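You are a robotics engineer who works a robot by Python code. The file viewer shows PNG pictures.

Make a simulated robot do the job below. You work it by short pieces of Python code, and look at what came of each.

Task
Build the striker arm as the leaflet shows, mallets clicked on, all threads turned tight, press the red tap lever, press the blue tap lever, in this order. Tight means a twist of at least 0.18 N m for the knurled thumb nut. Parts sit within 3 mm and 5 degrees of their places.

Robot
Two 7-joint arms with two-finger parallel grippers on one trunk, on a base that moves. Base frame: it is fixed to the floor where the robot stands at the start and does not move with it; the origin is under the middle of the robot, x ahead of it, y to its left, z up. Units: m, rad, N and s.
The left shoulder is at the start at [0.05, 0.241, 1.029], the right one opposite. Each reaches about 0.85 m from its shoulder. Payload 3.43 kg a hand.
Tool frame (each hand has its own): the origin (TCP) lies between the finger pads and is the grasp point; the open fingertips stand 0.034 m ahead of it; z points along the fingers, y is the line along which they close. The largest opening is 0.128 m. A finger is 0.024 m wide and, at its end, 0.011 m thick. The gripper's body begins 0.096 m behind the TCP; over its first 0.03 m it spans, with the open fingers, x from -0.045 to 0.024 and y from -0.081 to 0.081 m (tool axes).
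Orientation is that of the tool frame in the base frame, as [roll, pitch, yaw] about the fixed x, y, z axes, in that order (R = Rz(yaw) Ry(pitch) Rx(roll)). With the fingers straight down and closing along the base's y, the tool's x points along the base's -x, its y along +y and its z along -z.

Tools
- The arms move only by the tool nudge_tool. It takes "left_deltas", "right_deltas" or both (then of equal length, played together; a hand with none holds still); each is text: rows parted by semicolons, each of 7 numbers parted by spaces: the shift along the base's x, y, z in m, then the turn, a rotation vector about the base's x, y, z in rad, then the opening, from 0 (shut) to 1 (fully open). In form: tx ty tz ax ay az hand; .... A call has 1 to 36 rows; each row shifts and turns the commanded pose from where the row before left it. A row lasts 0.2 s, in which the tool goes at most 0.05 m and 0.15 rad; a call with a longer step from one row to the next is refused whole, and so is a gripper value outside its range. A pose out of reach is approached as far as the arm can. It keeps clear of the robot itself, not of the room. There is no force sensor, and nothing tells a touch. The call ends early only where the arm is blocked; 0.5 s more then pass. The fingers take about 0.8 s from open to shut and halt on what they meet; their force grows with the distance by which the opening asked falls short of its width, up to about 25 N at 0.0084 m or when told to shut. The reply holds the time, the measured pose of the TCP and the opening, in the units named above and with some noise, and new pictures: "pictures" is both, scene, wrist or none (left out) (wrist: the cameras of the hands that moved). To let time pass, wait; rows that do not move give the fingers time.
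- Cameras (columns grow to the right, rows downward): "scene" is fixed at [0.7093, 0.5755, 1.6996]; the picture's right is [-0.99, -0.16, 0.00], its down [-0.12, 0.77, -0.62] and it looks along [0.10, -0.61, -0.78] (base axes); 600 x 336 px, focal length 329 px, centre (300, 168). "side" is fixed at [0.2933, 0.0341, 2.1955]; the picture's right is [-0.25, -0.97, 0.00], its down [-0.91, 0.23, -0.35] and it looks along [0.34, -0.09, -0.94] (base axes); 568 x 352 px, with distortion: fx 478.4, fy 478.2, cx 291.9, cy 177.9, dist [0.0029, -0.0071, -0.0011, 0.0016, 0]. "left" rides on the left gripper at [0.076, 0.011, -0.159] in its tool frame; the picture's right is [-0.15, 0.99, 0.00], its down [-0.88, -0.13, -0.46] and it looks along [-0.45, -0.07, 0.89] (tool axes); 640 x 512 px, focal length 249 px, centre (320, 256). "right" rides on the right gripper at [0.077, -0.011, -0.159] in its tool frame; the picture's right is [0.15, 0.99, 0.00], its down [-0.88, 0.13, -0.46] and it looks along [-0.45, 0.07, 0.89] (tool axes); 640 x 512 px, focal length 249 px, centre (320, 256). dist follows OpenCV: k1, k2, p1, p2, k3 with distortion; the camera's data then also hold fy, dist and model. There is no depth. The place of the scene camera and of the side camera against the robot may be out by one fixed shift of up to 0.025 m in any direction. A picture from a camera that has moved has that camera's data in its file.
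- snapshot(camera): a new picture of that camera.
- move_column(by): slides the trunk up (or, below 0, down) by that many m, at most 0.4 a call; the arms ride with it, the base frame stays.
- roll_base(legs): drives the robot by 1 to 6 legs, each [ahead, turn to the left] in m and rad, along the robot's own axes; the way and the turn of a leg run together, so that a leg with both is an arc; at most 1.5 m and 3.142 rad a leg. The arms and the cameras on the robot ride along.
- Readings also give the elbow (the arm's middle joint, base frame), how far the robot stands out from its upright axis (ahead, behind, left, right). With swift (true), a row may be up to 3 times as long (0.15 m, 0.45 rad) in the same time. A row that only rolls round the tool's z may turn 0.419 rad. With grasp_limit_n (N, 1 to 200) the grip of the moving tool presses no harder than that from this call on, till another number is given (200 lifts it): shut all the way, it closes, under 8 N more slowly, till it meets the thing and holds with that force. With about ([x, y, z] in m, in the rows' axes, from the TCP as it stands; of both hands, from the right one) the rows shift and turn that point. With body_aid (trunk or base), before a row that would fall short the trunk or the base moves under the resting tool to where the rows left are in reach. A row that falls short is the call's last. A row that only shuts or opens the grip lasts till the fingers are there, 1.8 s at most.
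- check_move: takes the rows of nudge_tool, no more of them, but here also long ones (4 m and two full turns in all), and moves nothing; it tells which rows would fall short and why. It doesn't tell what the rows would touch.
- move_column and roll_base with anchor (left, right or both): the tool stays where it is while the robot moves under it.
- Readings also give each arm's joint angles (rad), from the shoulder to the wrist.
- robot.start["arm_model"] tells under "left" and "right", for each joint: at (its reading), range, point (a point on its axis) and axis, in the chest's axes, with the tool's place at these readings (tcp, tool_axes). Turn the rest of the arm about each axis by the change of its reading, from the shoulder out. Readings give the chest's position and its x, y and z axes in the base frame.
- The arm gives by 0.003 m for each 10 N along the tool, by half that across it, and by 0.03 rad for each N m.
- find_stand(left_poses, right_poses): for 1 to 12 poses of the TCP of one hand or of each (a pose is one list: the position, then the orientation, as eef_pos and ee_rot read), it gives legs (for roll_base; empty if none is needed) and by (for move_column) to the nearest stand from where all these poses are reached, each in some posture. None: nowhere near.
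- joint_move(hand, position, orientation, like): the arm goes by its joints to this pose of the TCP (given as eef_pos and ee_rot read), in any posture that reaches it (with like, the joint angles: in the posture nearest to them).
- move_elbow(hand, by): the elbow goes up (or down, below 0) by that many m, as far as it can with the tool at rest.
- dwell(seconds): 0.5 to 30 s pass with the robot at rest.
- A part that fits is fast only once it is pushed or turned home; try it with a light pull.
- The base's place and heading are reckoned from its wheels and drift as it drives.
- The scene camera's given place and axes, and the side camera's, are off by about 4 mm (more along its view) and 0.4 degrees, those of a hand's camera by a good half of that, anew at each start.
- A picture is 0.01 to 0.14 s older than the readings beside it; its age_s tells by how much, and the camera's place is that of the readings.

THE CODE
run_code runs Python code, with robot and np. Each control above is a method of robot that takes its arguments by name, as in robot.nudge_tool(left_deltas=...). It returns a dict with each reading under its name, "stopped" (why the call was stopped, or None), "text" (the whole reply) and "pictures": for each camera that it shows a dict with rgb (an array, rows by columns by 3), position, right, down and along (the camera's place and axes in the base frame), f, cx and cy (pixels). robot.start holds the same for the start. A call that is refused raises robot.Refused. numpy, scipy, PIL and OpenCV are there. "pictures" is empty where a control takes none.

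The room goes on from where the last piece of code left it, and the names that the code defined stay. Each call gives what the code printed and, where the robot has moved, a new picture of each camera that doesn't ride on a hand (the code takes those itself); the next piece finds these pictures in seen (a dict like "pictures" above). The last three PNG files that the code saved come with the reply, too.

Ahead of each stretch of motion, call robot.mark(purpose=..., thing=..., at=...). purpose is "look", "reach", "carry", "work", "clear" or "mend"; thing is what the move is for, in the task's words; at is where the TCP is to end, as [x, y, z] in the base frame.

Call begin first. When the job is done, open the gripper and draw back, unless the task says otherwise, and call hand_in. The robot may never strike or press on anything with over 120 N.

Request:
begin()

```text
The code runs in /workdir/runs/start0.
time_s: 0.0
left_eef_pos: [0.3535, 0.1172, 1.0062]
left_ee_rot: [3.141, 0.001, 3.14]
left_finger_gap: 0.1281
left_joint angles: [1.866, 0.546, -1.192, 1.885, 2.009, -1.976, 1.478]
left_elbow: [0.3095, 0.3838, 1.1156]
right_eef_pos: [0.3467, -0.1372, 1.0369]
right_ee_rot: [3.14, 0.002, -3.142]
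right_finger_gap: 0.1279
right_joint angles: [1.958, 0.595, -1.197, 1.854, -1.051, 2.011, -1.702]
right_elbow: [0.2939, -0.3994, 1.1362]
trunk travel left (down, up): [-0.2, 0.201]
robot x, y, heading: [0.003, 0.0015, -0.001]
stands out: [0.399, 0.28, 0.453, 0.466]
chest position: [0.0007, 0.0007, 1.0284]
chest axes: [[1.0, 0.0, 0.0], [0.0, 1.0, 0.0], [0.0, 0.0, 1.0]]
at 0 s; pictures: scene, side
```

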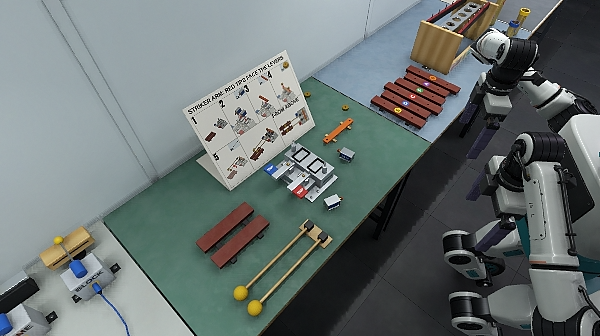

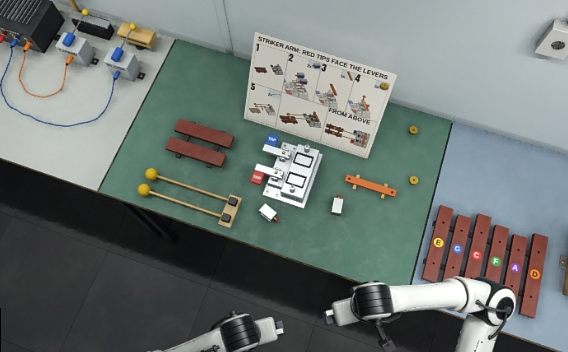

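```python
from PIL import Image
import cv2, json
print(robot.start.keys())
for k,v in robot.start.items():
    if k not in('pictures',): print(k, str(v)[:1500])
for k,v in robot.start['pictures'].items():
    print(k,{a:(b if a!='rgb' else b.shape) for a,b in v.items()})
def save(img,name,scale=1,box=None):
    im=Image.fromarray(img)
    if box: im=im.crop(box)
    im=im.resize((int(im.width*scale),int(im.height*scale)),Image.BICUBIC)
    im.save(name)
P=robot.start['pictures']
save(P['side']['rgb'],'a.png',5,(230,20,440,240))
save(P['scene']['rgb'],'b.png',5,(170,40,380,250))
l=robot.snapshot(camera='left'); r=robot.snapshot(camera='right')
print(l.keys()); print(l['text'])
save(np.hstack([l['pictures']['left']['rgb'],r['pictures']['right']['rgb']]),'c.png')
```

```text
dict_keys(['stopped', 'text', 'time_s', 'left_eef_pos', 'left_ee_rot', 'left_finger_gap', 'left_joint angles', 'left_elbow', 'right_eef_pos', 'right_ee_rot', 'right_finger_gap', 'right_joint angles', 'right_elbow', 'trunk travel left (down, up)', 'robot x, y, heading', 'stands out', 'chest position', 'chest axes', 'pictures', 'arm_model'])
stopped None
text time_s: 0.0
left_eef_pos: [0.3535, 0.1172, 1.0062]
left_ee_rot: [3.141, 0.001, 3.14]
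left_finger_gap: 0.1281
left_joint angles: [1.866, 0.546, -1.192, 1.885, 2.009, -1.976, 1.478]
left_elbow: [0.3095, 0.3838, 1.1156]
right_eef_pos: [0.3467, -0.1372, 1.0369]
right_ee_rot: [3.14, 0.002, -3.142]
right_finger_gap: 0.1279
right_joint angles: [1.958, 0.595, -1.197, 1.854, -1.051, 2.011, -1.702]
right_elbow: [0.2939, -0.3994, 1.1362]
trunk travel left (down, up): [-0.2, 0.201]
robot x, y, heading: [0.003, 0.0015, -0.001]
stands out: [0.399, 0.28, 0.453, 0.466]
chest position: [0.0007, 0.0007, 1.0284]
chest axes: [[1.0, 0.0, 0.0], [0.0, 1.0, 0.0], [0.0, 0.0, 1.0]]
time_s 0.0
left_eef_pos [0.3535, 0.1172, 1.0062]
left_ee_rot [3.141, 0.001, 3.14]
left_finger_gap 0.1281
left_joint angles [1.866, 0.546, -1.192, 1.885, 2.009, -1.976, 1.478]
left_elbow [0.3095, 0.3838, 1.1156]
right_eef_pos [0.3467, -0.1372, 1.0369]
right_ee_rot [3.14, 0.002, -3.142]
right_finger_gap 0.1279
right_joint angles [1.958, 0.595, -1.197, 1.854, -1.051, 2.011, -1.702]
right_elbow [0.2939, -0.3994, 1.1362]
trunk travel left (down, up) [-0.2, 0.201]
robot x, y, heading [0.003, 0.0015, -0.001]
stands out [0.399, 0.28, 0.453, 0.466]
chest position [0.0007, 0.0007, 1.0284]
chest axes [[1.0, 0.0, 0.0], [0.0, 1.0, 0.0], [0.0, 0.0, 1.0]]
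arm_model {'left': {'at': [1.86593, 0.54699, -1.19189, 1.88408, 2.00818, -1.97536, 1.47794], 'range': [[-1.15192, 2.96706], [-0.40143, 2.56563], [-2.56563, 2.56563], [0.03491, 2.51327], [-2.86234, 2.86234], [-2.00713, 2.00713], [-3.00197, 3.00197]], 'point': [[0.05, 0.1767, 0.0], [0.05, 0.2411, 0.0], [0.126, 0.2895, 0.0231], [0.3104, 0.3865, 0.0869], [0.3364, 0.3036, 0.1325], [0.3538, 0.1169, 0.2129], [0.3538, 0.1169, 0.1579]], 'axis': [[0.0, -1.0, 0.0], [-0.2909, 0.0, 0.9567], [-0.8172, -0.52, -0.2485], [0.4544, -0.316, -0.8329], [-0.0855, 0.9152, -0.3939], [-0.9957, -0.0928, 0.0005], [0.0005, 0.0003, 1.0]], 'slides': [False, False, False, False, False, False, False], 'tcp': [0.3537, 0.1169, -0.0231], 'tool_axes': [[-1.0, 0.0, 0.0005], [0.0, 1.0, -0.0003], [-0.0005, -0.0003, -1.0]]}, 'right': {'at': [1.95774, 0.59533, -1.19695, 1.85319, -1.05121, 2.00992, -1.70239], 'range': [[-1.15192, 2.96706], [-0.40143, 2.56563], [-2.56563, 2.56563], [0.03491, 2.51327], [-2.86234, 2.86234], [-2.00713, 2.00713], [-3.00197, 3.00197]], 'point': [[0.05, -0.1768, 0.0], [0.05, -0.2412, 0.0], [0.1213, -0.2933, 0.0291], [0.2946, -0.3996, 0.1075], [0.3226, -0.32, 0.1575], [0.3468, -0.1371, 0.2446], [0.3468, -0.137, 0.1896]], 'axis': [[0.0, -1.0, 0.0], [0.3773, 0.0, -0.9261], [0.7668, -0.5608, 0.3124], [-0.5409, -0.3024, 0.7848], [0.1183, 0.8965, 0.427], [-0.9914, 0.1309, -0.0001], [0.0004, 0.002, -1.0]], 'slides': [False, False, False, False, False, False, False], 'tcp': [0.3469, -0.1366, 0.0086], 'tool_ax
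scene {'position': array([0.7093, 0.5755, 1.6996]), 'right': array([-0.9875, -0.1574,  0.    ]), 'down': array([-0.1235,  0.7748, -0.6201]), 'along': array([ 0.0976, -0.6123, -0.7845]), 'f': 329.2, 'cx': 300.0, 'cy': 168.0, 'age_s': 0.1, 'rgb': (336, 600, 3)}
right {'position': array([ 0.2712, -0.1483,  1.1956]), 'right': array([-0.146 ,  0.9893,  0.0018]), 'down': array([0.8805, 0.1291, 0.4561]), 'along': array([ 0.4509,  0.0681, -0.8899]), 'f': 249.4, 'cx': 320.0, 'cy': 256.0, 'age_s': 0.023, 'rgb': (512, 640, 3)}
left {'position': array([0.2761, 0.1295, 1.1663]), 'right': array([ 1.457e-01,  9.893e-01, -9.000e-04]), 'down': array([ 0.8805, -0.1293,  0.4562]), 'along': array([ 0.4513, -0.0672, -0.8899]), 'f': 249.4, 'cx': 320.0, 'cy': 256.0, 'age_s': 0.044, 'rgb': (512, 640, 3)}
side {'position': array([0.2933, 0.0341, 2.1955]), 'right': array([-0.2451, -0.9695,  0.    ]), 'down': array([-0.9088,  0.2298, -0.3482]), 'along': array([ 0.3376, -0.0853, -0.9374]), 'f': 478.4, 'cx': 291.9, 'cy': 177.9, 'fy': 478.2, 'dist': array([ 0.0029, -0.0071, -0.0011,  0.0016,  0.    ]), 'model': 'radial', 'age_s': 0.059, 'rgb': (352, 568, 3)}
dict_keys(['stopped', 'text', 'taken', 'pictures'])
taken
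at 0 s; pictures: a.png, b.png, c.png
```

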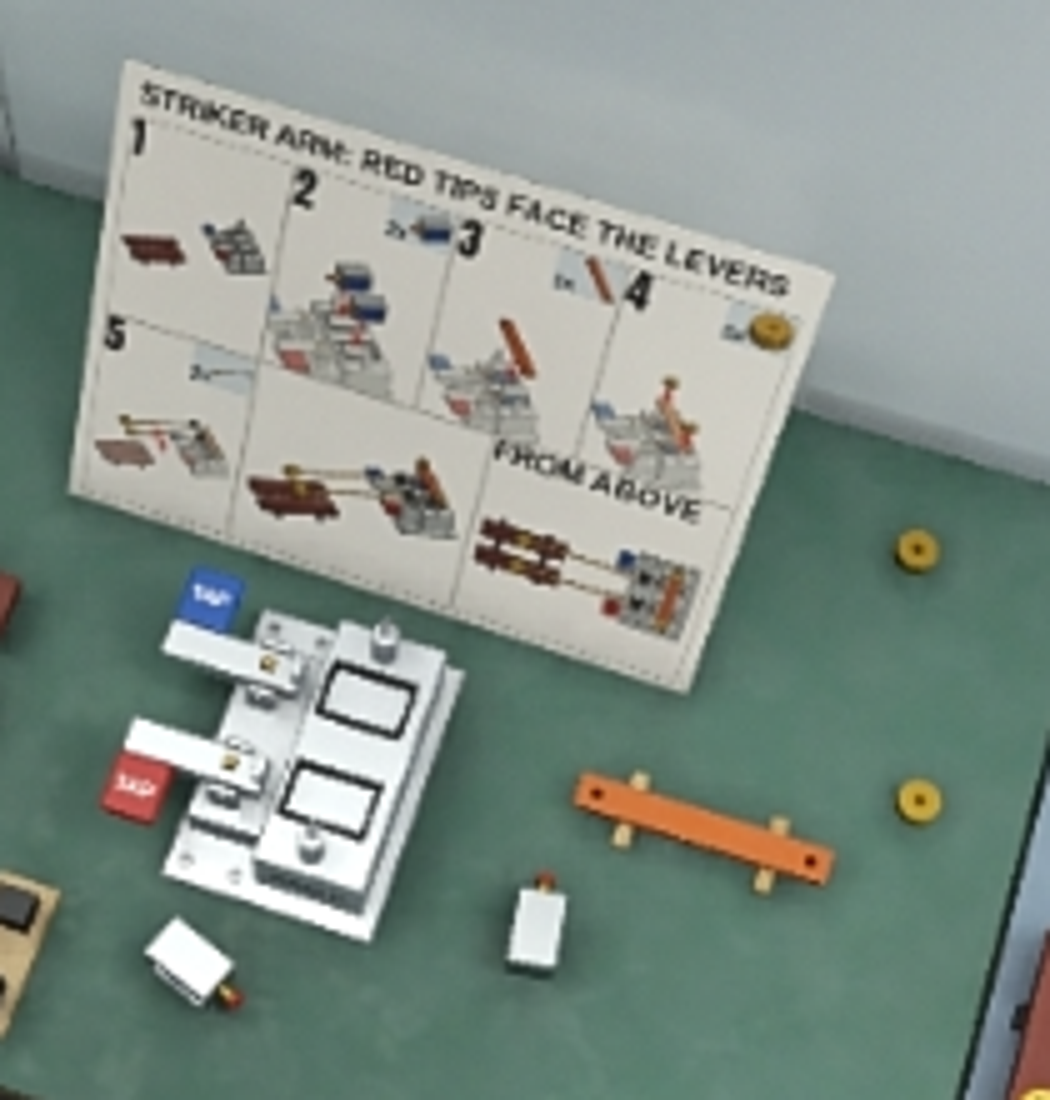

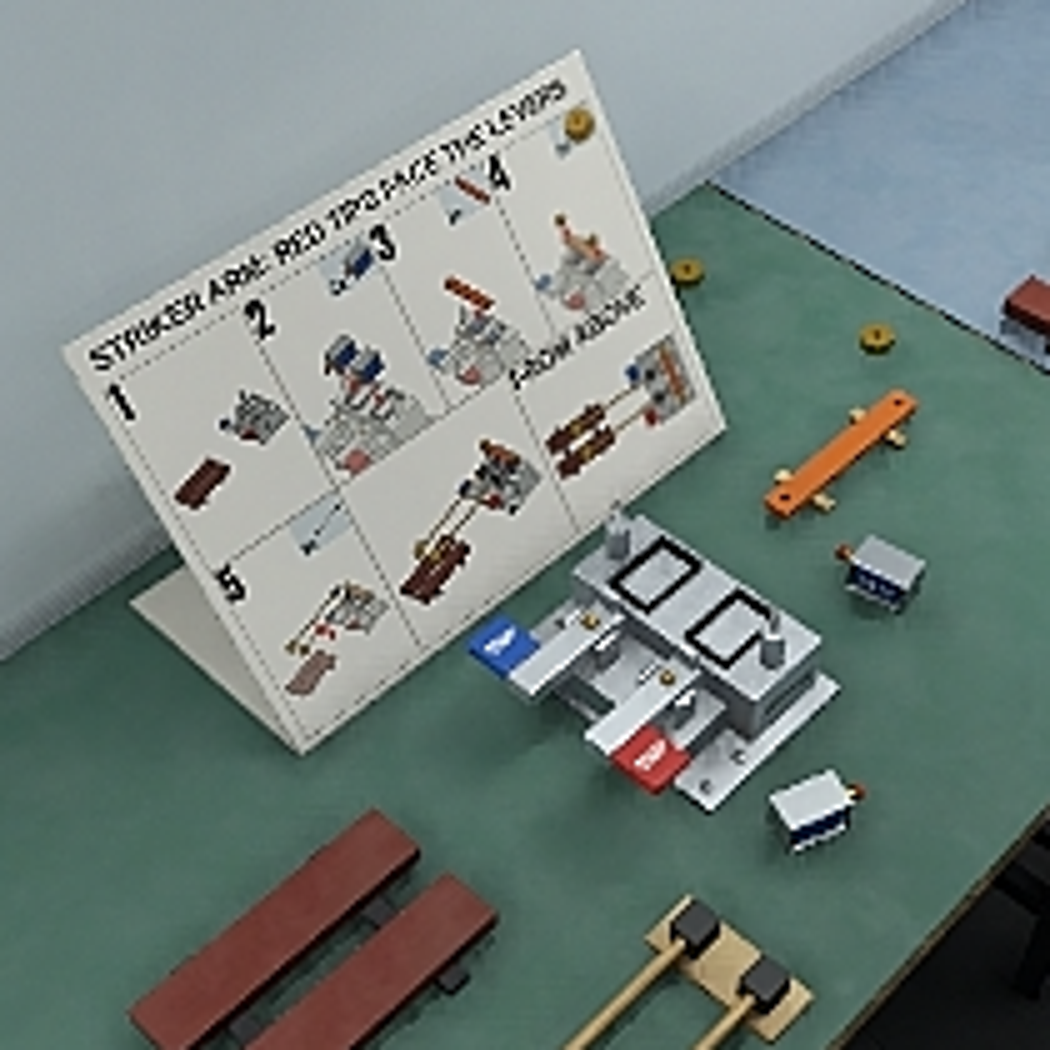

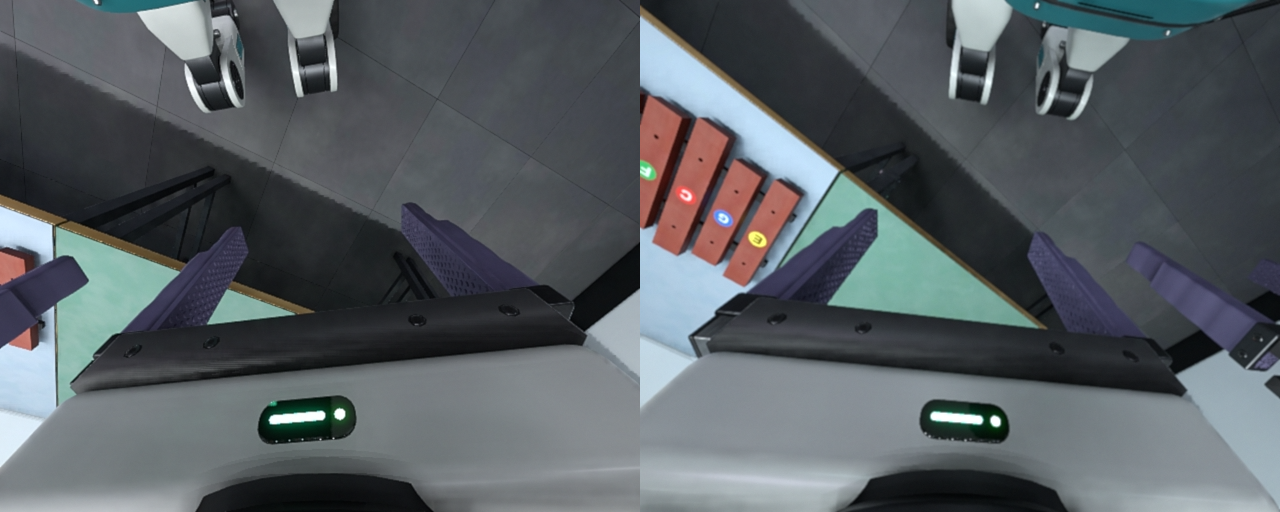

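```python
from scipy.spatial.transform import Rotation as Rot
def snap(c,n=1):
    ps=[robot.snapshot(camera=c)['pictures'][c] for _ in range(n)]
    p=dict(ps[-1]); p['rgb']=np.clip(np.mean([q['rgb'].astype(float) for q in ps],0)+.5,0,255).astype(np.uint8)
    return p
def ray(p,uv):
    u,v=uv
    x=(u-p['cx'])/p['f']; y=(v-p['cy'])/p.get('fy',p['f'])
    if 'dist' in p:
        K=np.eye(3)
        x,y=cv2.undistortPoints(np.array([[[x,y]]],float),K,np.array(p['dist'],float))[0,0]
    d=x*np.array(p['right'])+y*np.array(p['down'])+np.array(p['along'])
    return np.array(p['position'],float),d/np.linalg.norm(d)
def proj(p,X):
    X=np.atleast_2d(np.array(X,float))-p['position']
    z=X@p['along']; x=X@p['right']/z; y=X@p['down']/z
    if 'dist' in p:
        k1,k2,p1,p2,k3=p['dist']; r2=x*x+y*y; g=1+k1*r2+k2*r2*r2+k3*r2**3
        x,y=x*g+2*p1*x*y+p2*(r2+2*x*x), y*g+p1*(r2+2*y*y)+2*p2*x*y
    return np.stack([p['cx']+p['f']*x,p['cy']+p.get('fy',p['f'])*y],1).squeeze()
def onz(p,uv,z):
    o,d=ray(p,uv); return o+d*(z-o[2])/d[2]
def tri(*obs):
    A=np.zeros((3,3));b=np.zeros(3); rs=[]
    for p,uv in obs:
        o,d=ray(p,uv); M=np.eye(3)-np.outer(d,d); A+=M;b+=M@o; rs.append((o,M))
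    X=np.linalg.solve(A,b)
    return X,[round(float(np.linalg.norm(M@(X-o))),4) for o,M in rs]
from PIL import ImageDraw
def zoom(p,box,s,name=None,grid=10,pts=None,lines=None,gamma=1):
    img=p['rgb'] if isinstance(p,dict) else p
    if gamma!=1: img=(255*(img/255.)**gamma).astype(np.uint8)
    im=Image.fromarray(img).crop(box); im=im.resize((int(im.width*s),int(im.height*s)),Image.BICUBIC)
    d=ImageDraw.Draw(im)
    if grid:
        for u in range((box[0]//grid+1)*grid,box[2],grid):
            x=(u-box[0])*s; d.line([(x,0),(x,8)],fill=(255,255,0)); d.text((x+2,8),str(u),fill=(255,255,0))
        for v in range((box[1]//grid+1)*grid,box[3],grid):
            y=(v-box[1])*s; d.line([(0,y),(8,y)],fill=(255,255,0)); d.text((10,y-4),str(v),fill=(255,255,0))
    if pts is not None:
        for u,v in np.atleast_2d(pts):
            x=(u-box[0])*s;y=(v-box[1])*s
            d.line([(x-5,y),(x+5,y)],fill=(255,0,255));d.line([(x,y-5),(x,y+5)],fill=(255,0,255))
    if lines is not None:
        for L in lines:
            d.line([((u-box[0])*s,(v-box[1])*s) for u,v in L],fill=(0,255,255))
    if name: im.save(name)
    return im
np.set_printoptions(precision=4,suppress=True,linewidth=160)
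SC=snap('scene',8); SD=snap('side',8)
zoom(SD,(235,25,405,165),7,'a.png')
zoom(SD,(130,110,340,240),6,'b.png')
zoom(SC,(185,130,365,325),6,'c.png')
```

```text
at 0 s; pictures: a.png, b.png, c.png
```

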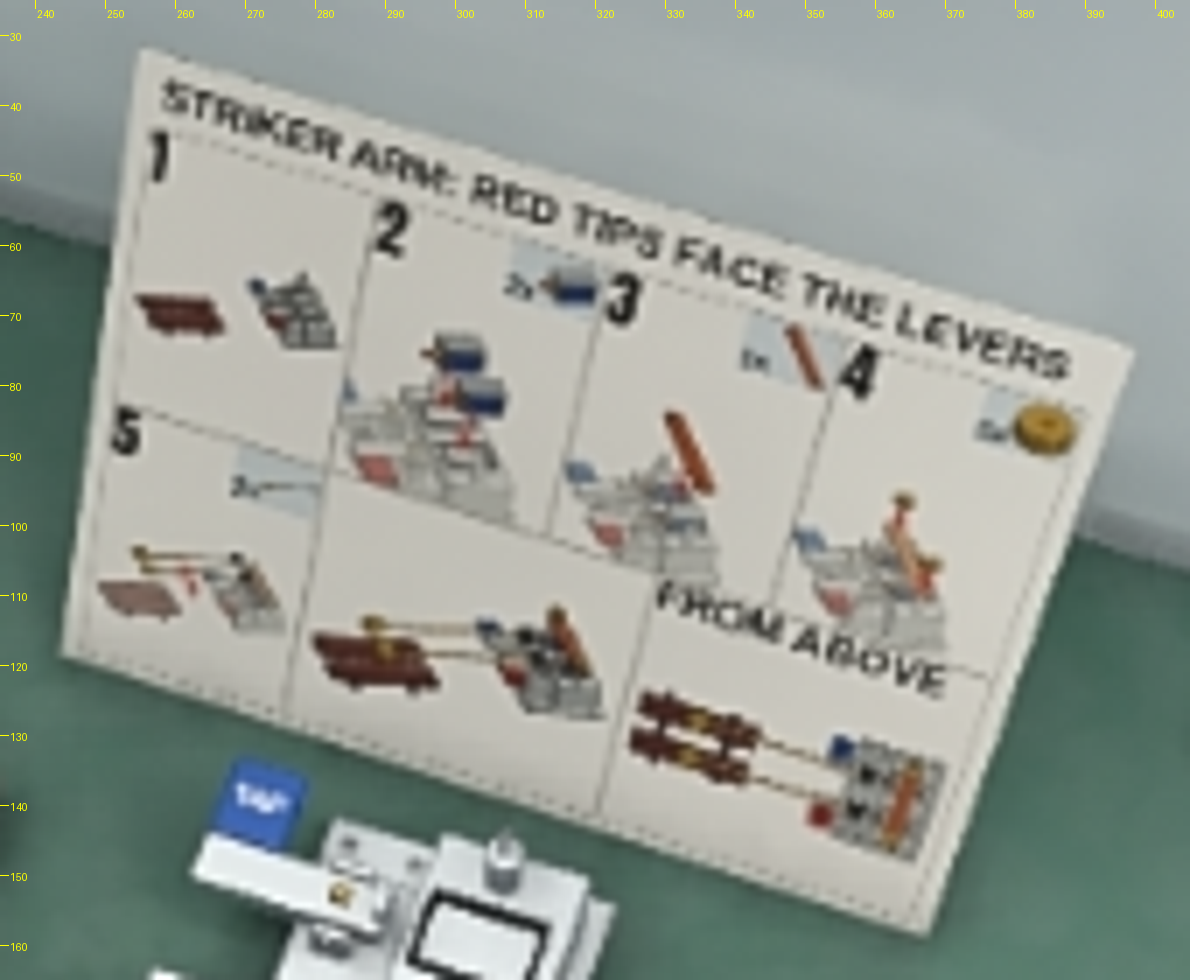

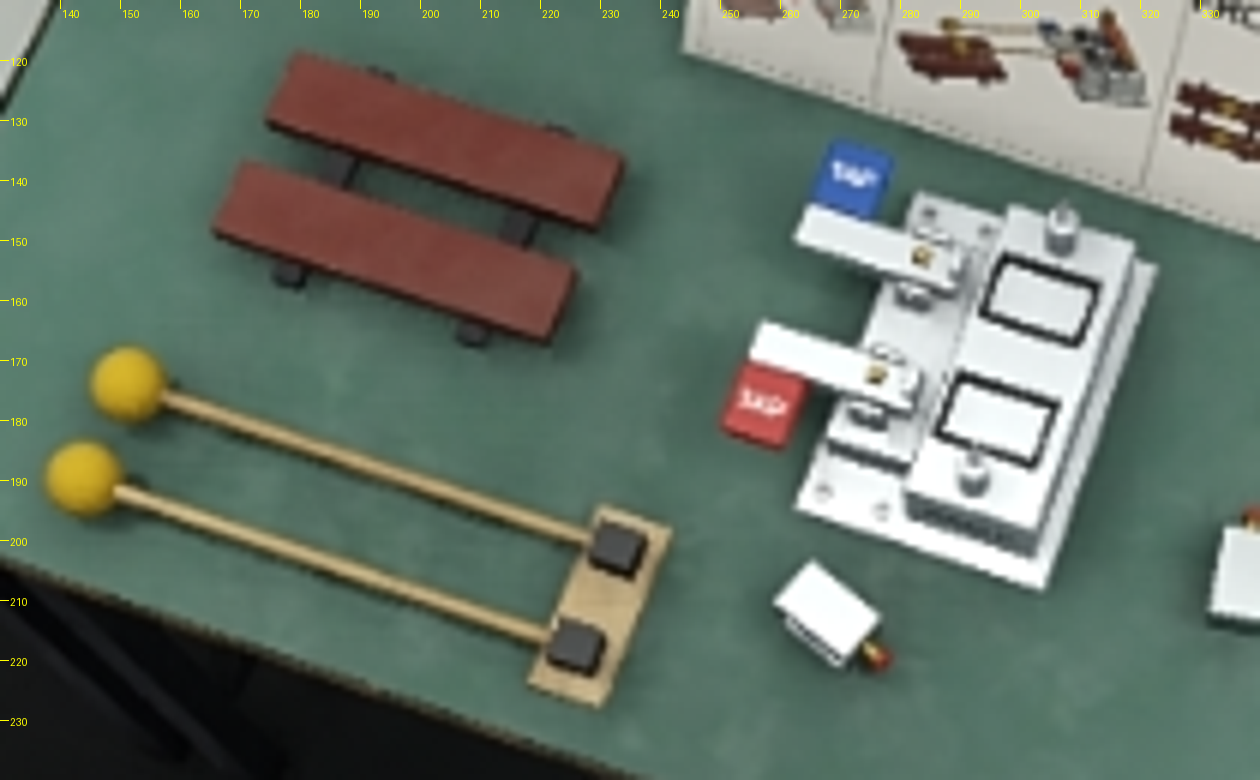

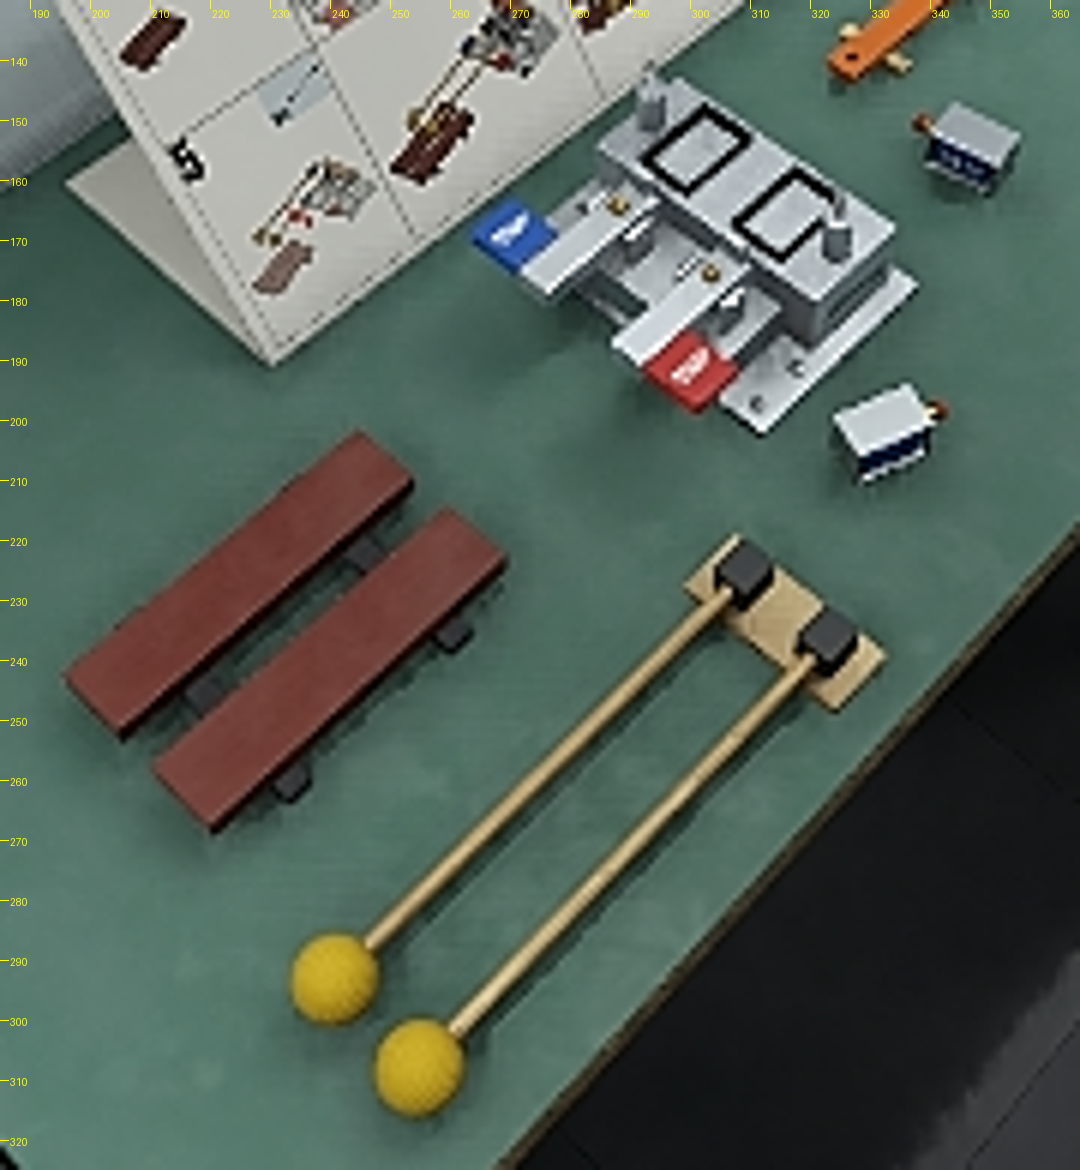

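```python
def sd(x,y): return (130+x/6,110+y/6)
def sc(x,y): return (185+x/6,130+y/6)
def sd0(x,y): return (230+x/5,20+y/5)
def sc0(x,y): return (170+x/5,40+y/5)
F={
'ball1':(sd(128,384),sc(335,978)),'ball2':(sd(83,478),sc(419,1067)),
'hub1':(sd(618,546),sc(744,568)),'hub2':(sd(577,643),sc(828,637)),
'blue':(sd(853,178),sc(512,232)),'red':(sd(763,404),sc(692,368)),
'pegB':(sd(922,256),sc(619,205)),'pegR':(sd(877,374),sc(711,272)),
'pockB':(sd(1039,301),sc(696,149)),'pockR':(sd(997,419),sc(789,214)),
'plate_c1':(sd(795,507),sc(762,435)),'plate_c2':(sd(1045,590),sc(918,285)),
'leafL':(sd(684,52),sc(273,365)),'leafR':(sd0(688,692),sc0(725,428)),
'leafTL':(sd0(127,60),sc0(62,347)),'leafTR':(sd0(835,273),sc0(578,48)),
'sol1':(sd(826,606),sc(878,416)),'sol1tip':(sd(880,657),sc(938,410)),
'sol2':(sd0(537,925),sc(973,132)),'sol2tip':(sd0(546,881),sc(922,123)),
'barh1':(sd0(597,793),sc0(785,497)),'barh2':(sd0(811,861),sc0(899,402)),
'nut1':(sd0(919,800),sc0(876,335)),'nut2':(sd0(917,549),sc0(688,268)),
'xy1':(sd(625,158),sc(358,430)),'xy2':(sd(213,228),sc(213,825)),
}
W={}
for k,(a,b) in F.items():
    X,e=tri((SD,a),(SC,b)); W[k]=X; print(k,X,e)
zoom(SD,(0,0,568,352),2.4,'a.png',grid=50)
zoom(SC,(0,0,600,336),2.4,'b.png',grid=50)
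```

```text
ball1 [0.9063 0.3256 0.8207] [0.0004, 0.0004]
ball2 [0.8615 0.3555 0.8196] [0.0006, 0.0006]
hub1 [0.7585 0.0995 0.8225] [0.0008, 0.0008]
hub2 [0.7135 0.1299 0.8224] [0.0015, 0.0015]
blue [ 0.9079 -0.0589  0.8644] [0.0005, 0.0005]
red [0.7987 0.0129 0.8645] [0.001, 0.001]
pegB [ 0.8539 -0.0819  0.8706] [0.0012, 0.0012]
pegR [ 0.798  -0.0451  0.8703] [0.0011, 0.0011]
pockB [ 0.8195 -0.1338  0.8631] [0.0006, 0.0006]
pockR [ 0.7632 -0.0975  0.8617] [0.0014, 0.0014]
plate_c1 [0.7621 0.0088 0.8045] [0.0017, 0.0017]
plate_c2 [ 0.6883 -0.1037  0.8046] [0.0015, 0.0015]
leafL [1.0306 0.0083 0.8062] [0.0001, 0.0001]
leafR [ 0.7976 -0.3387  0.8051] [0.0015, 0.0015]
leafTL [ 1.1531 -0.0762  1.0667] [0.0002, 0.0002]
leafTR [ 0.9188 -0.4194  1.0686] [0.0014, 0.0014]
sol1 [0.7009 0.0053 0.8307] [0.0001, 0.0001]
sol1tip [ 0.6712 -0.0141  0.8162] [0.0018, 0.0018]
sol2 [ 0.6668 -0.1998  0.8309] [0.0013, 0.0013]
sol2tip [ 0.6964 -0.2154  0.8159] [0.0012, 0.0012]
barh1 [ 0.7432 -0.2615  0.8173] [0.001, 0.001]
barh2 [ 0.6678 -0.3738  0.8191] [0.0018, 0.0018]
nut1 [ 0.6905 -0.4516  0.8159] [0.0013, 0.0013]
nut2 [ 0.8507 -0.5051  0.8203] [0.0013, 0.0013]
xy1 [0.9686 0.0519 0.823 ] [0.0002, 0.0002]
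xy2 [0.9792 0.269  0.8252] [0.0012, 0.0012]
at 0 s; pictures: a.png, b.png
```

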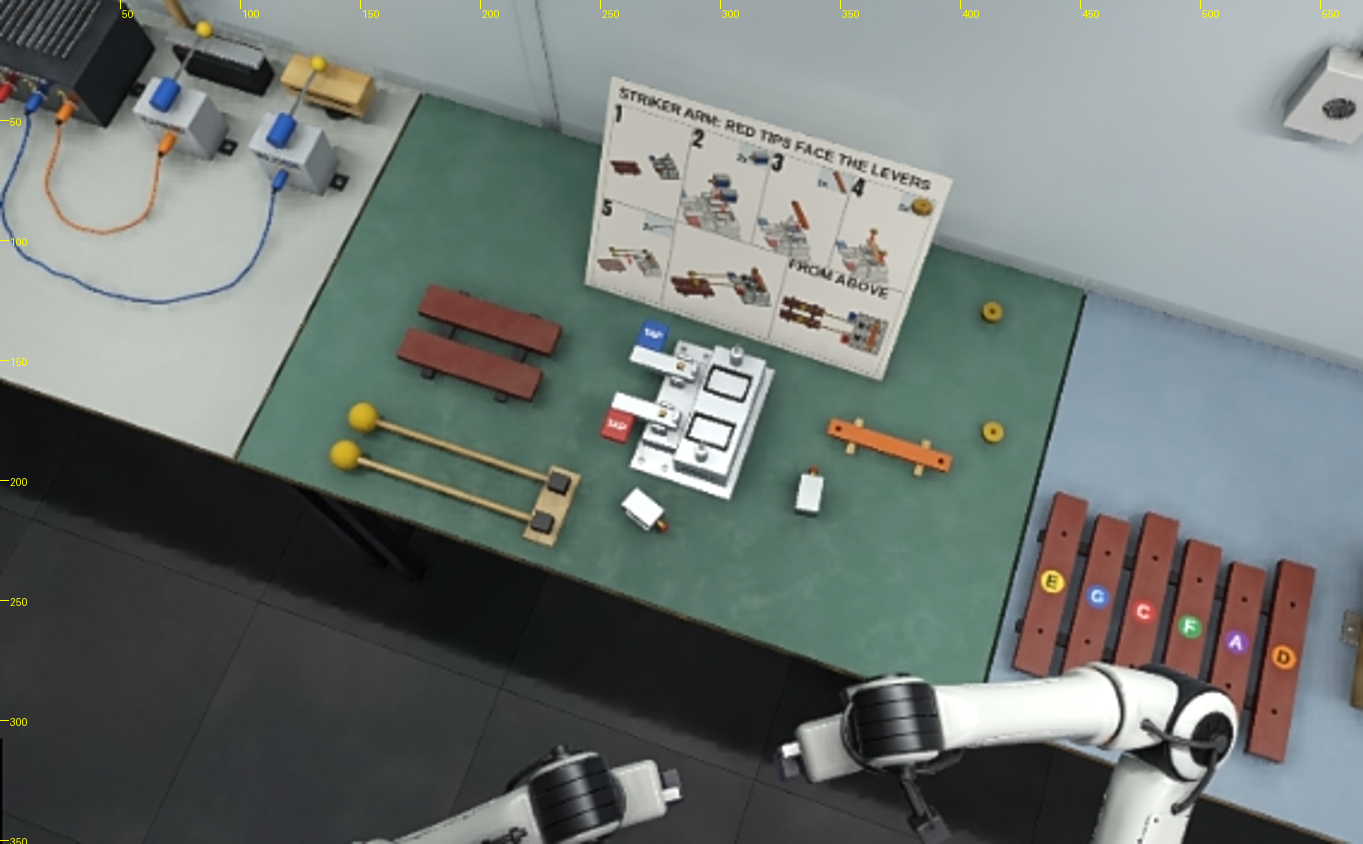

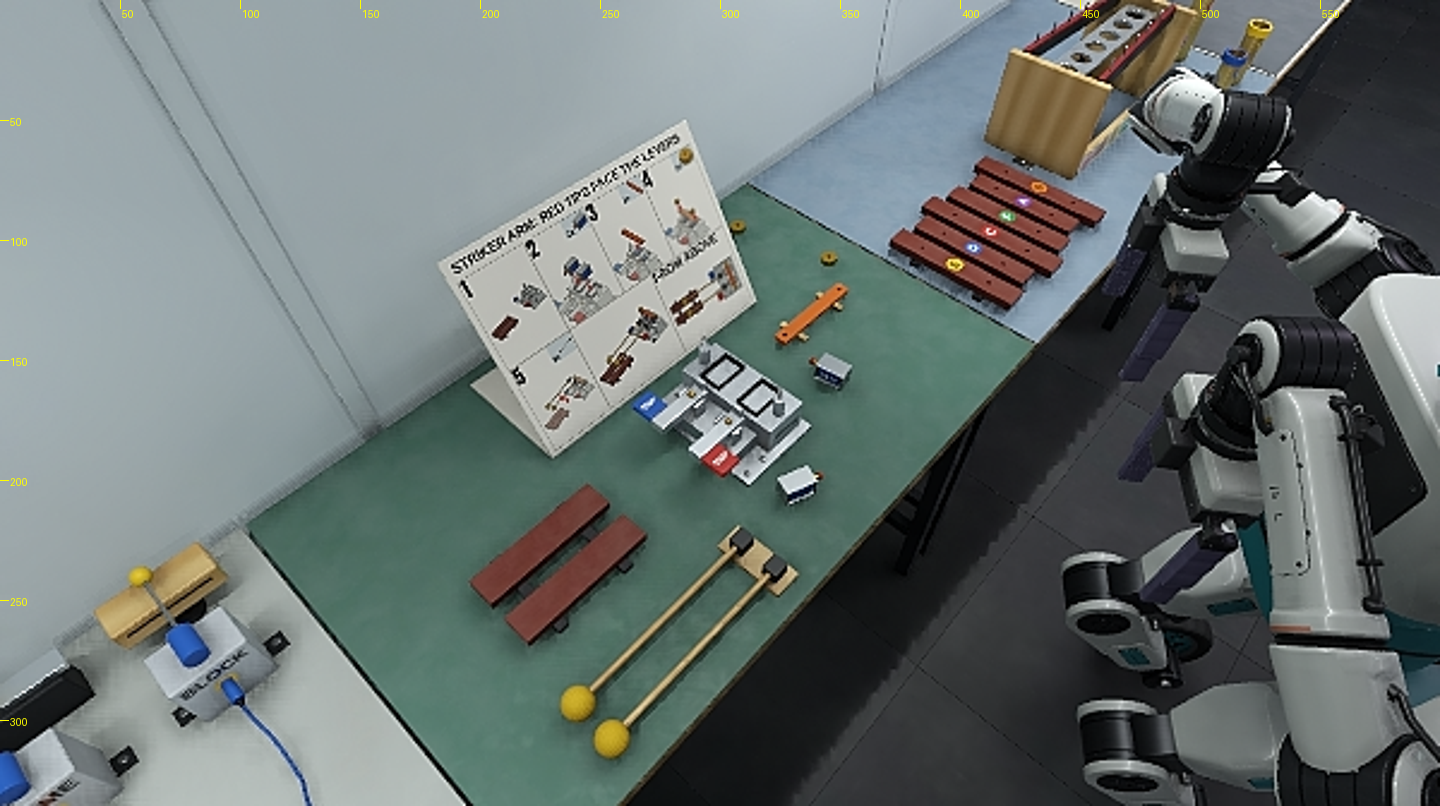

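```python
c1,e=tri((SD,(237/2.4,459/2.4)),(SC,(470/2.4,805/2.4))); print('approx',c1,e)
for nm,a,b in [('backL',(422,95),(247,523)),('backR',(1085,292),(748,185))]:
    print(nm,tri((SD,(a[0]/2.4,a[1]/2.4)),(SC,(b[0]/2.4,b[1]/2.4))))
zt=0.802
E1=onz(SD,(237/2.4,459/2.4),zt);E2=onz(SD,(860/2.4,677/2.4),zt);E3=onz(SC,(1033/2.4,343/2.4),zt);E4=onz(SC,(622/2.4,805/2.4),zt)
print(E1,E2,E3,E4)
d=E1-E3; print(np.arctan2(-d[0],d[1]))
d=W['pegB']-W['pegR']; print(np.arctan2(d[1],d[0]))
d=W['blue']-W['red']; print(np.arctan2(d[1],d[0]))
th=np.arctan2(-(E1-E3)[0],(E1-E3)[1])
A=np.array([np.cos(th),np.sin(th),0]);L=np.array([-np.sin(th),np.cos(th),0])
print('edge',E1@A,E2@A,E3@A,E4@A, E1@L,E3@L)
for k,X in W.items(): print(k,np.array([X@A,X@L,X[2]]))
R0=snap('right',4);L0=snap('left',4)
zoom(R0,(0,80,260,300),4.5,'a.png')
zoom(SD,(410,190,560,330),7,'b.png')
zoom(SC,(360,50,530,210),6.5,'c.png')
```

```text
approx [0.9174 0.4635 0.8794] [0.0498, 0.0498]
backL (array([1.3833, 0.1722, 0.8146]), [0.0008, 0.0008])
backR (array([ 0.8529, -0.6417,  0.804 ]), [0.0026, 0.0026])
[0.8982 0.495  0.802 ] [ 0.4385 -0.1993  0.802 ] [ 0.3633 -0.3178  0.802 ] [0.8377 0.4133 0.802 ]
-0.5820906075351366
-0.581202823497769
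-0.5819051589639735
edge 0.47815820170010487 0.4758401256304949 0.4781582017001049 0.4724873406436738 0.9072638105001548 -0.06570948452615616
ball1 [0.5781 0.7702 0.8207]
ball2 [0.5242 0.7706 0.8196]
hub1 [0.5789 0.5002 0.8225]
hub2 [0.5246 0.5007 0.8224]
blue [0.7908 0.4499 0.8644]
red [0.6601 0.4499 0.8645]
pegB [0.7583 0.4011 0.8706]
pegR [0.6914 0.401  0.8703]
pockB [0.7581 0.3388 0.8631]
pockR [0.6911 0.3382 0.8617]
plate_c1 [0.6317 0.4263 0.8045]
plate_c2 [0.632  0.2918 0.8046]
leafL [0.8564 0.5735 0.8062]
leafR [0.8525 0.1556 0.8051]
leafTL [1.0051 0.5702 1.0667]
leafTR [0.9981 0.1548 1.0686]
sol1 [0.5825 0.3898 0.8307]
sol1tip [0.5684 0.3572 0.8162]
sol2 [0.6668 0.1997 0.8309]
sol2tip [0.7002 0.2029 0.8159]
barh1 [0.7645 0.1902 0.8173]
barh2 [0.7634 0.0549 0.8191]
nut1 [0.8251 0.0024 0.8159]
nut2 [0.9883 0.0458 0.8203]
xy1 [0.7805 0.5758 0.823 ]
xy2 [0.6701 0.763  0.8252]
at 0 s; pictures: a.png, b.png, c.png
```

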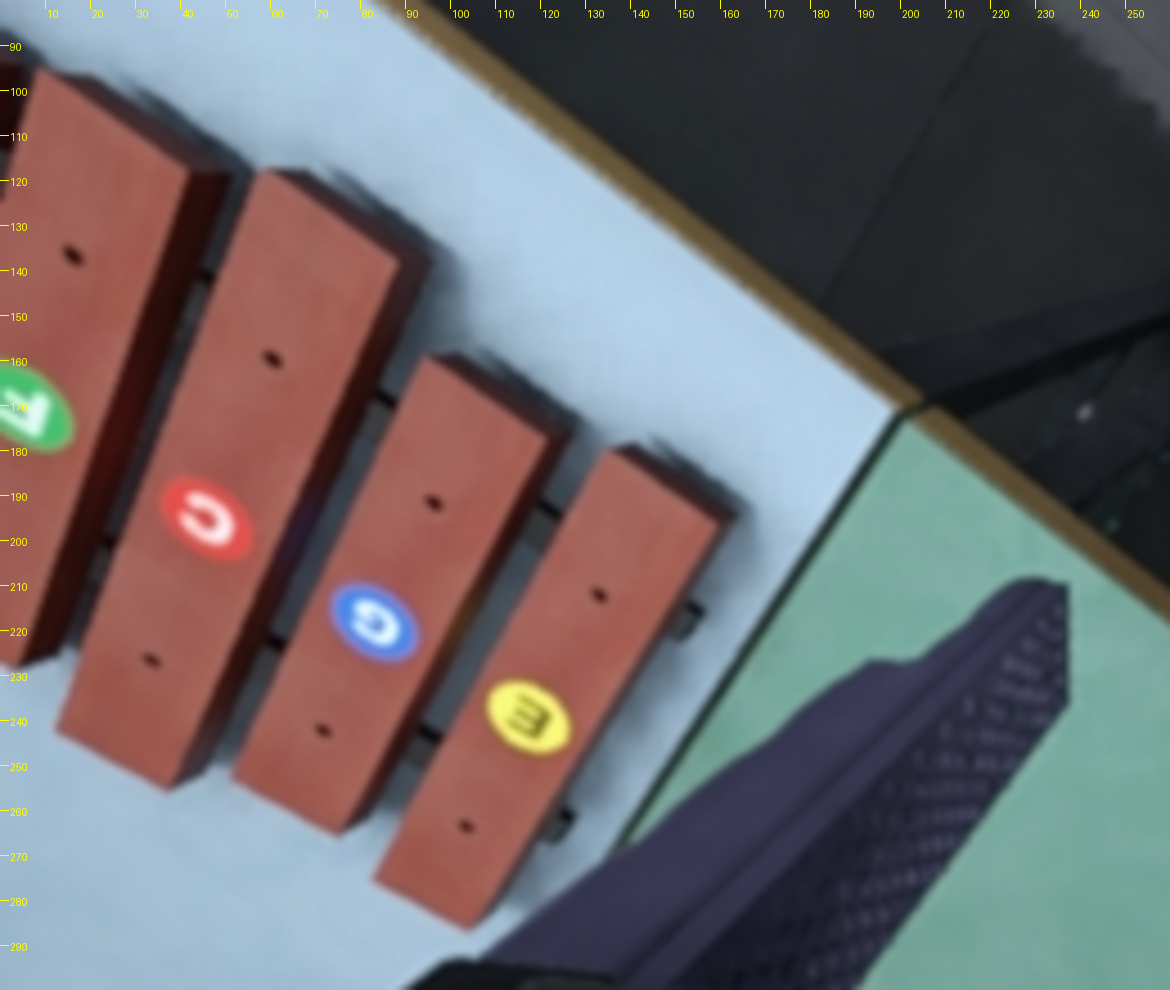

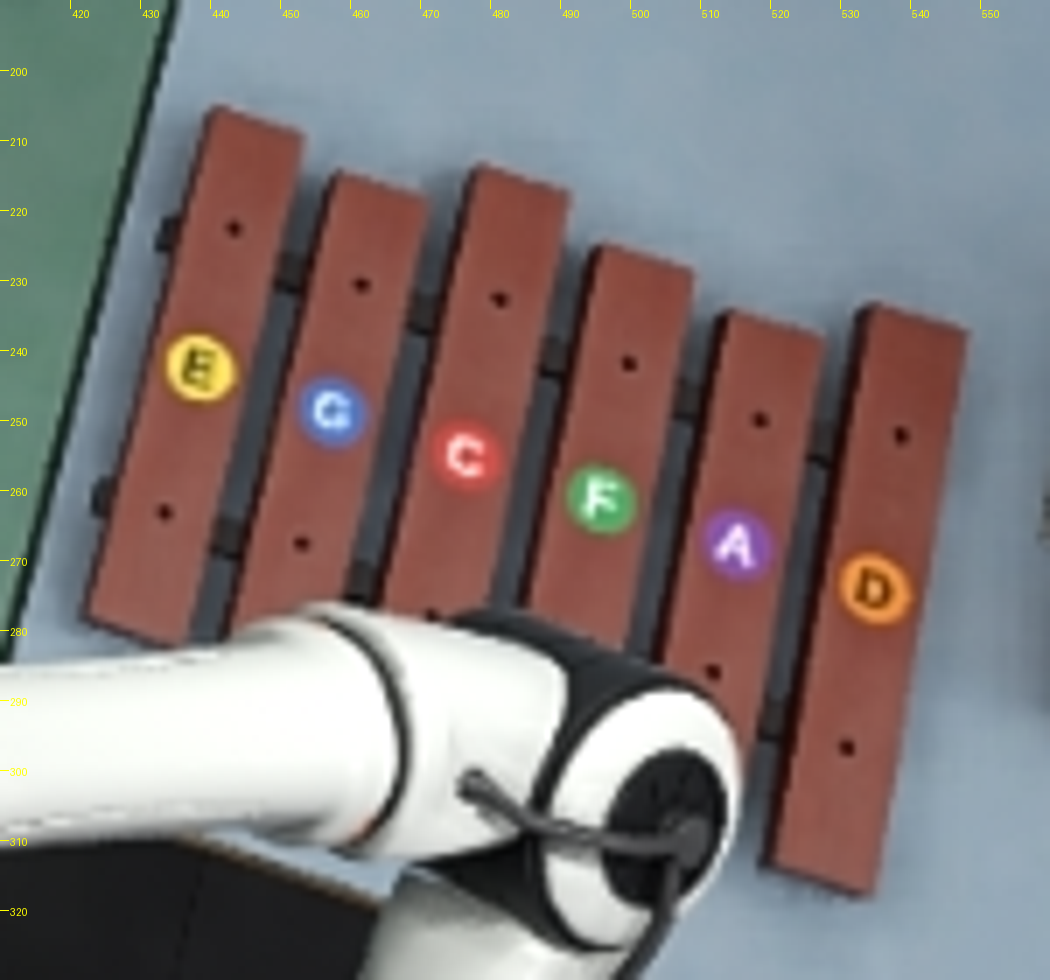

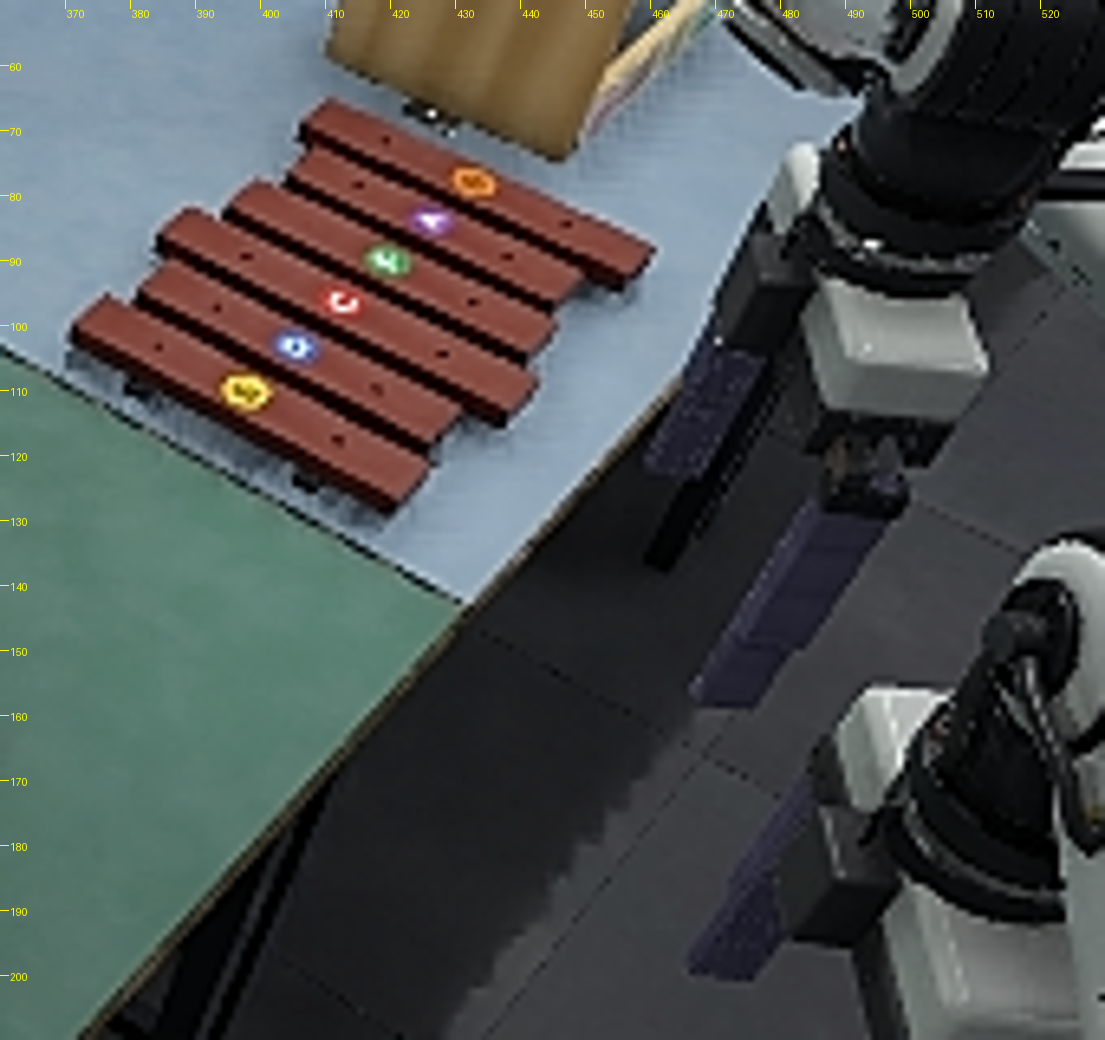

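```python
lab={'E':((528,717),(200,368),(245,391)),'G':((375,622),(332,411),(296,346)),'C':((207,518),(466,456),(342,301))}
for k,(r,s,c) in lab.items():
    X,e=tri((SD,(410+s[0]/7,190+s[1]/7)),(SC,(360+c[0]/6.5,50+c[1]/6.5)))
    o,d=ray(R0,(r[0]/4.5,80+r[1]/4.5)); Y=o+d*((X-o)@d)
    print(k,X,e,'perp shift',Y-X, d)
# fingertips
for h,uv in [('right',(360+724/6.5,50+708/6.5)),('left',(360+722/6.5,50+978/6.5)),('right2',(360+672/6.5,50+472/6.5))]:
    hh=h.strip('2'); p=np.array(robot.start[hh+'_eef_pos'])
    sg={'right':1,'left':1,'right2':-1}[h]
    T=p+np.array([0,sg*(0.064+0.011),-0.034]) if sg>0 else p+np.array([0,-0.064,-0.034])
    o,d=ray(SC,uv); Y=o+d*((T-o)@d); print(h,T,'perp shift',T-Y,d)
```

```text
E [ 0.4861 -0.4531  0.8267] [0.0016, 0.0016] perp shift [-0.0073  0.0022 -0.0058] [ 0.3958 -0.577  -0.7145]
G [ 0.4549 -0.4986  0.828 ] [0.0022, 0.0022] perp shift [-0.0062  0.0038 -0.0064] [ 0.3288 -0.6419 -0.6927]
C [ 0.4245 -0.5451  0.8288] [0.0015, 0.0015] perp shift [-0.0054  0.005  -0.0074] [ 0.2632 -0.6976 -0.6664]
right [ 0.3467 -0.0622  1.0029] perp shift [ 0.008   0.0043 -0.0083] [-0.3663 -0.6346 -0.6805]
left [0.3535 0.1922 0.9722] perp shift [-0.0202  0.1014 -0.0639] [-0.3781 -0.546  -0.7476]
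right2 [ 0.3467 -0.2012  1.0029] perp shift [ 0.0061  0.0062 -0.0103] [-0.3338 -0.7088 -0.6215]
at 0 s; pictures: none, as the robot has not moved
```

```python
zoom(SC,(340,130,600,336),5,'a.png',grid=20,gamma=0.6)
zoom(L0,(0,0,640,340),2,'b.png',grid=40,gamma=0.6)
zoom(R0,(0,0,640,340),2,'c.png',grid=40,gamma=0.6)
```

```text
at 0 s; pictures: a.png, b.png, c.png
```

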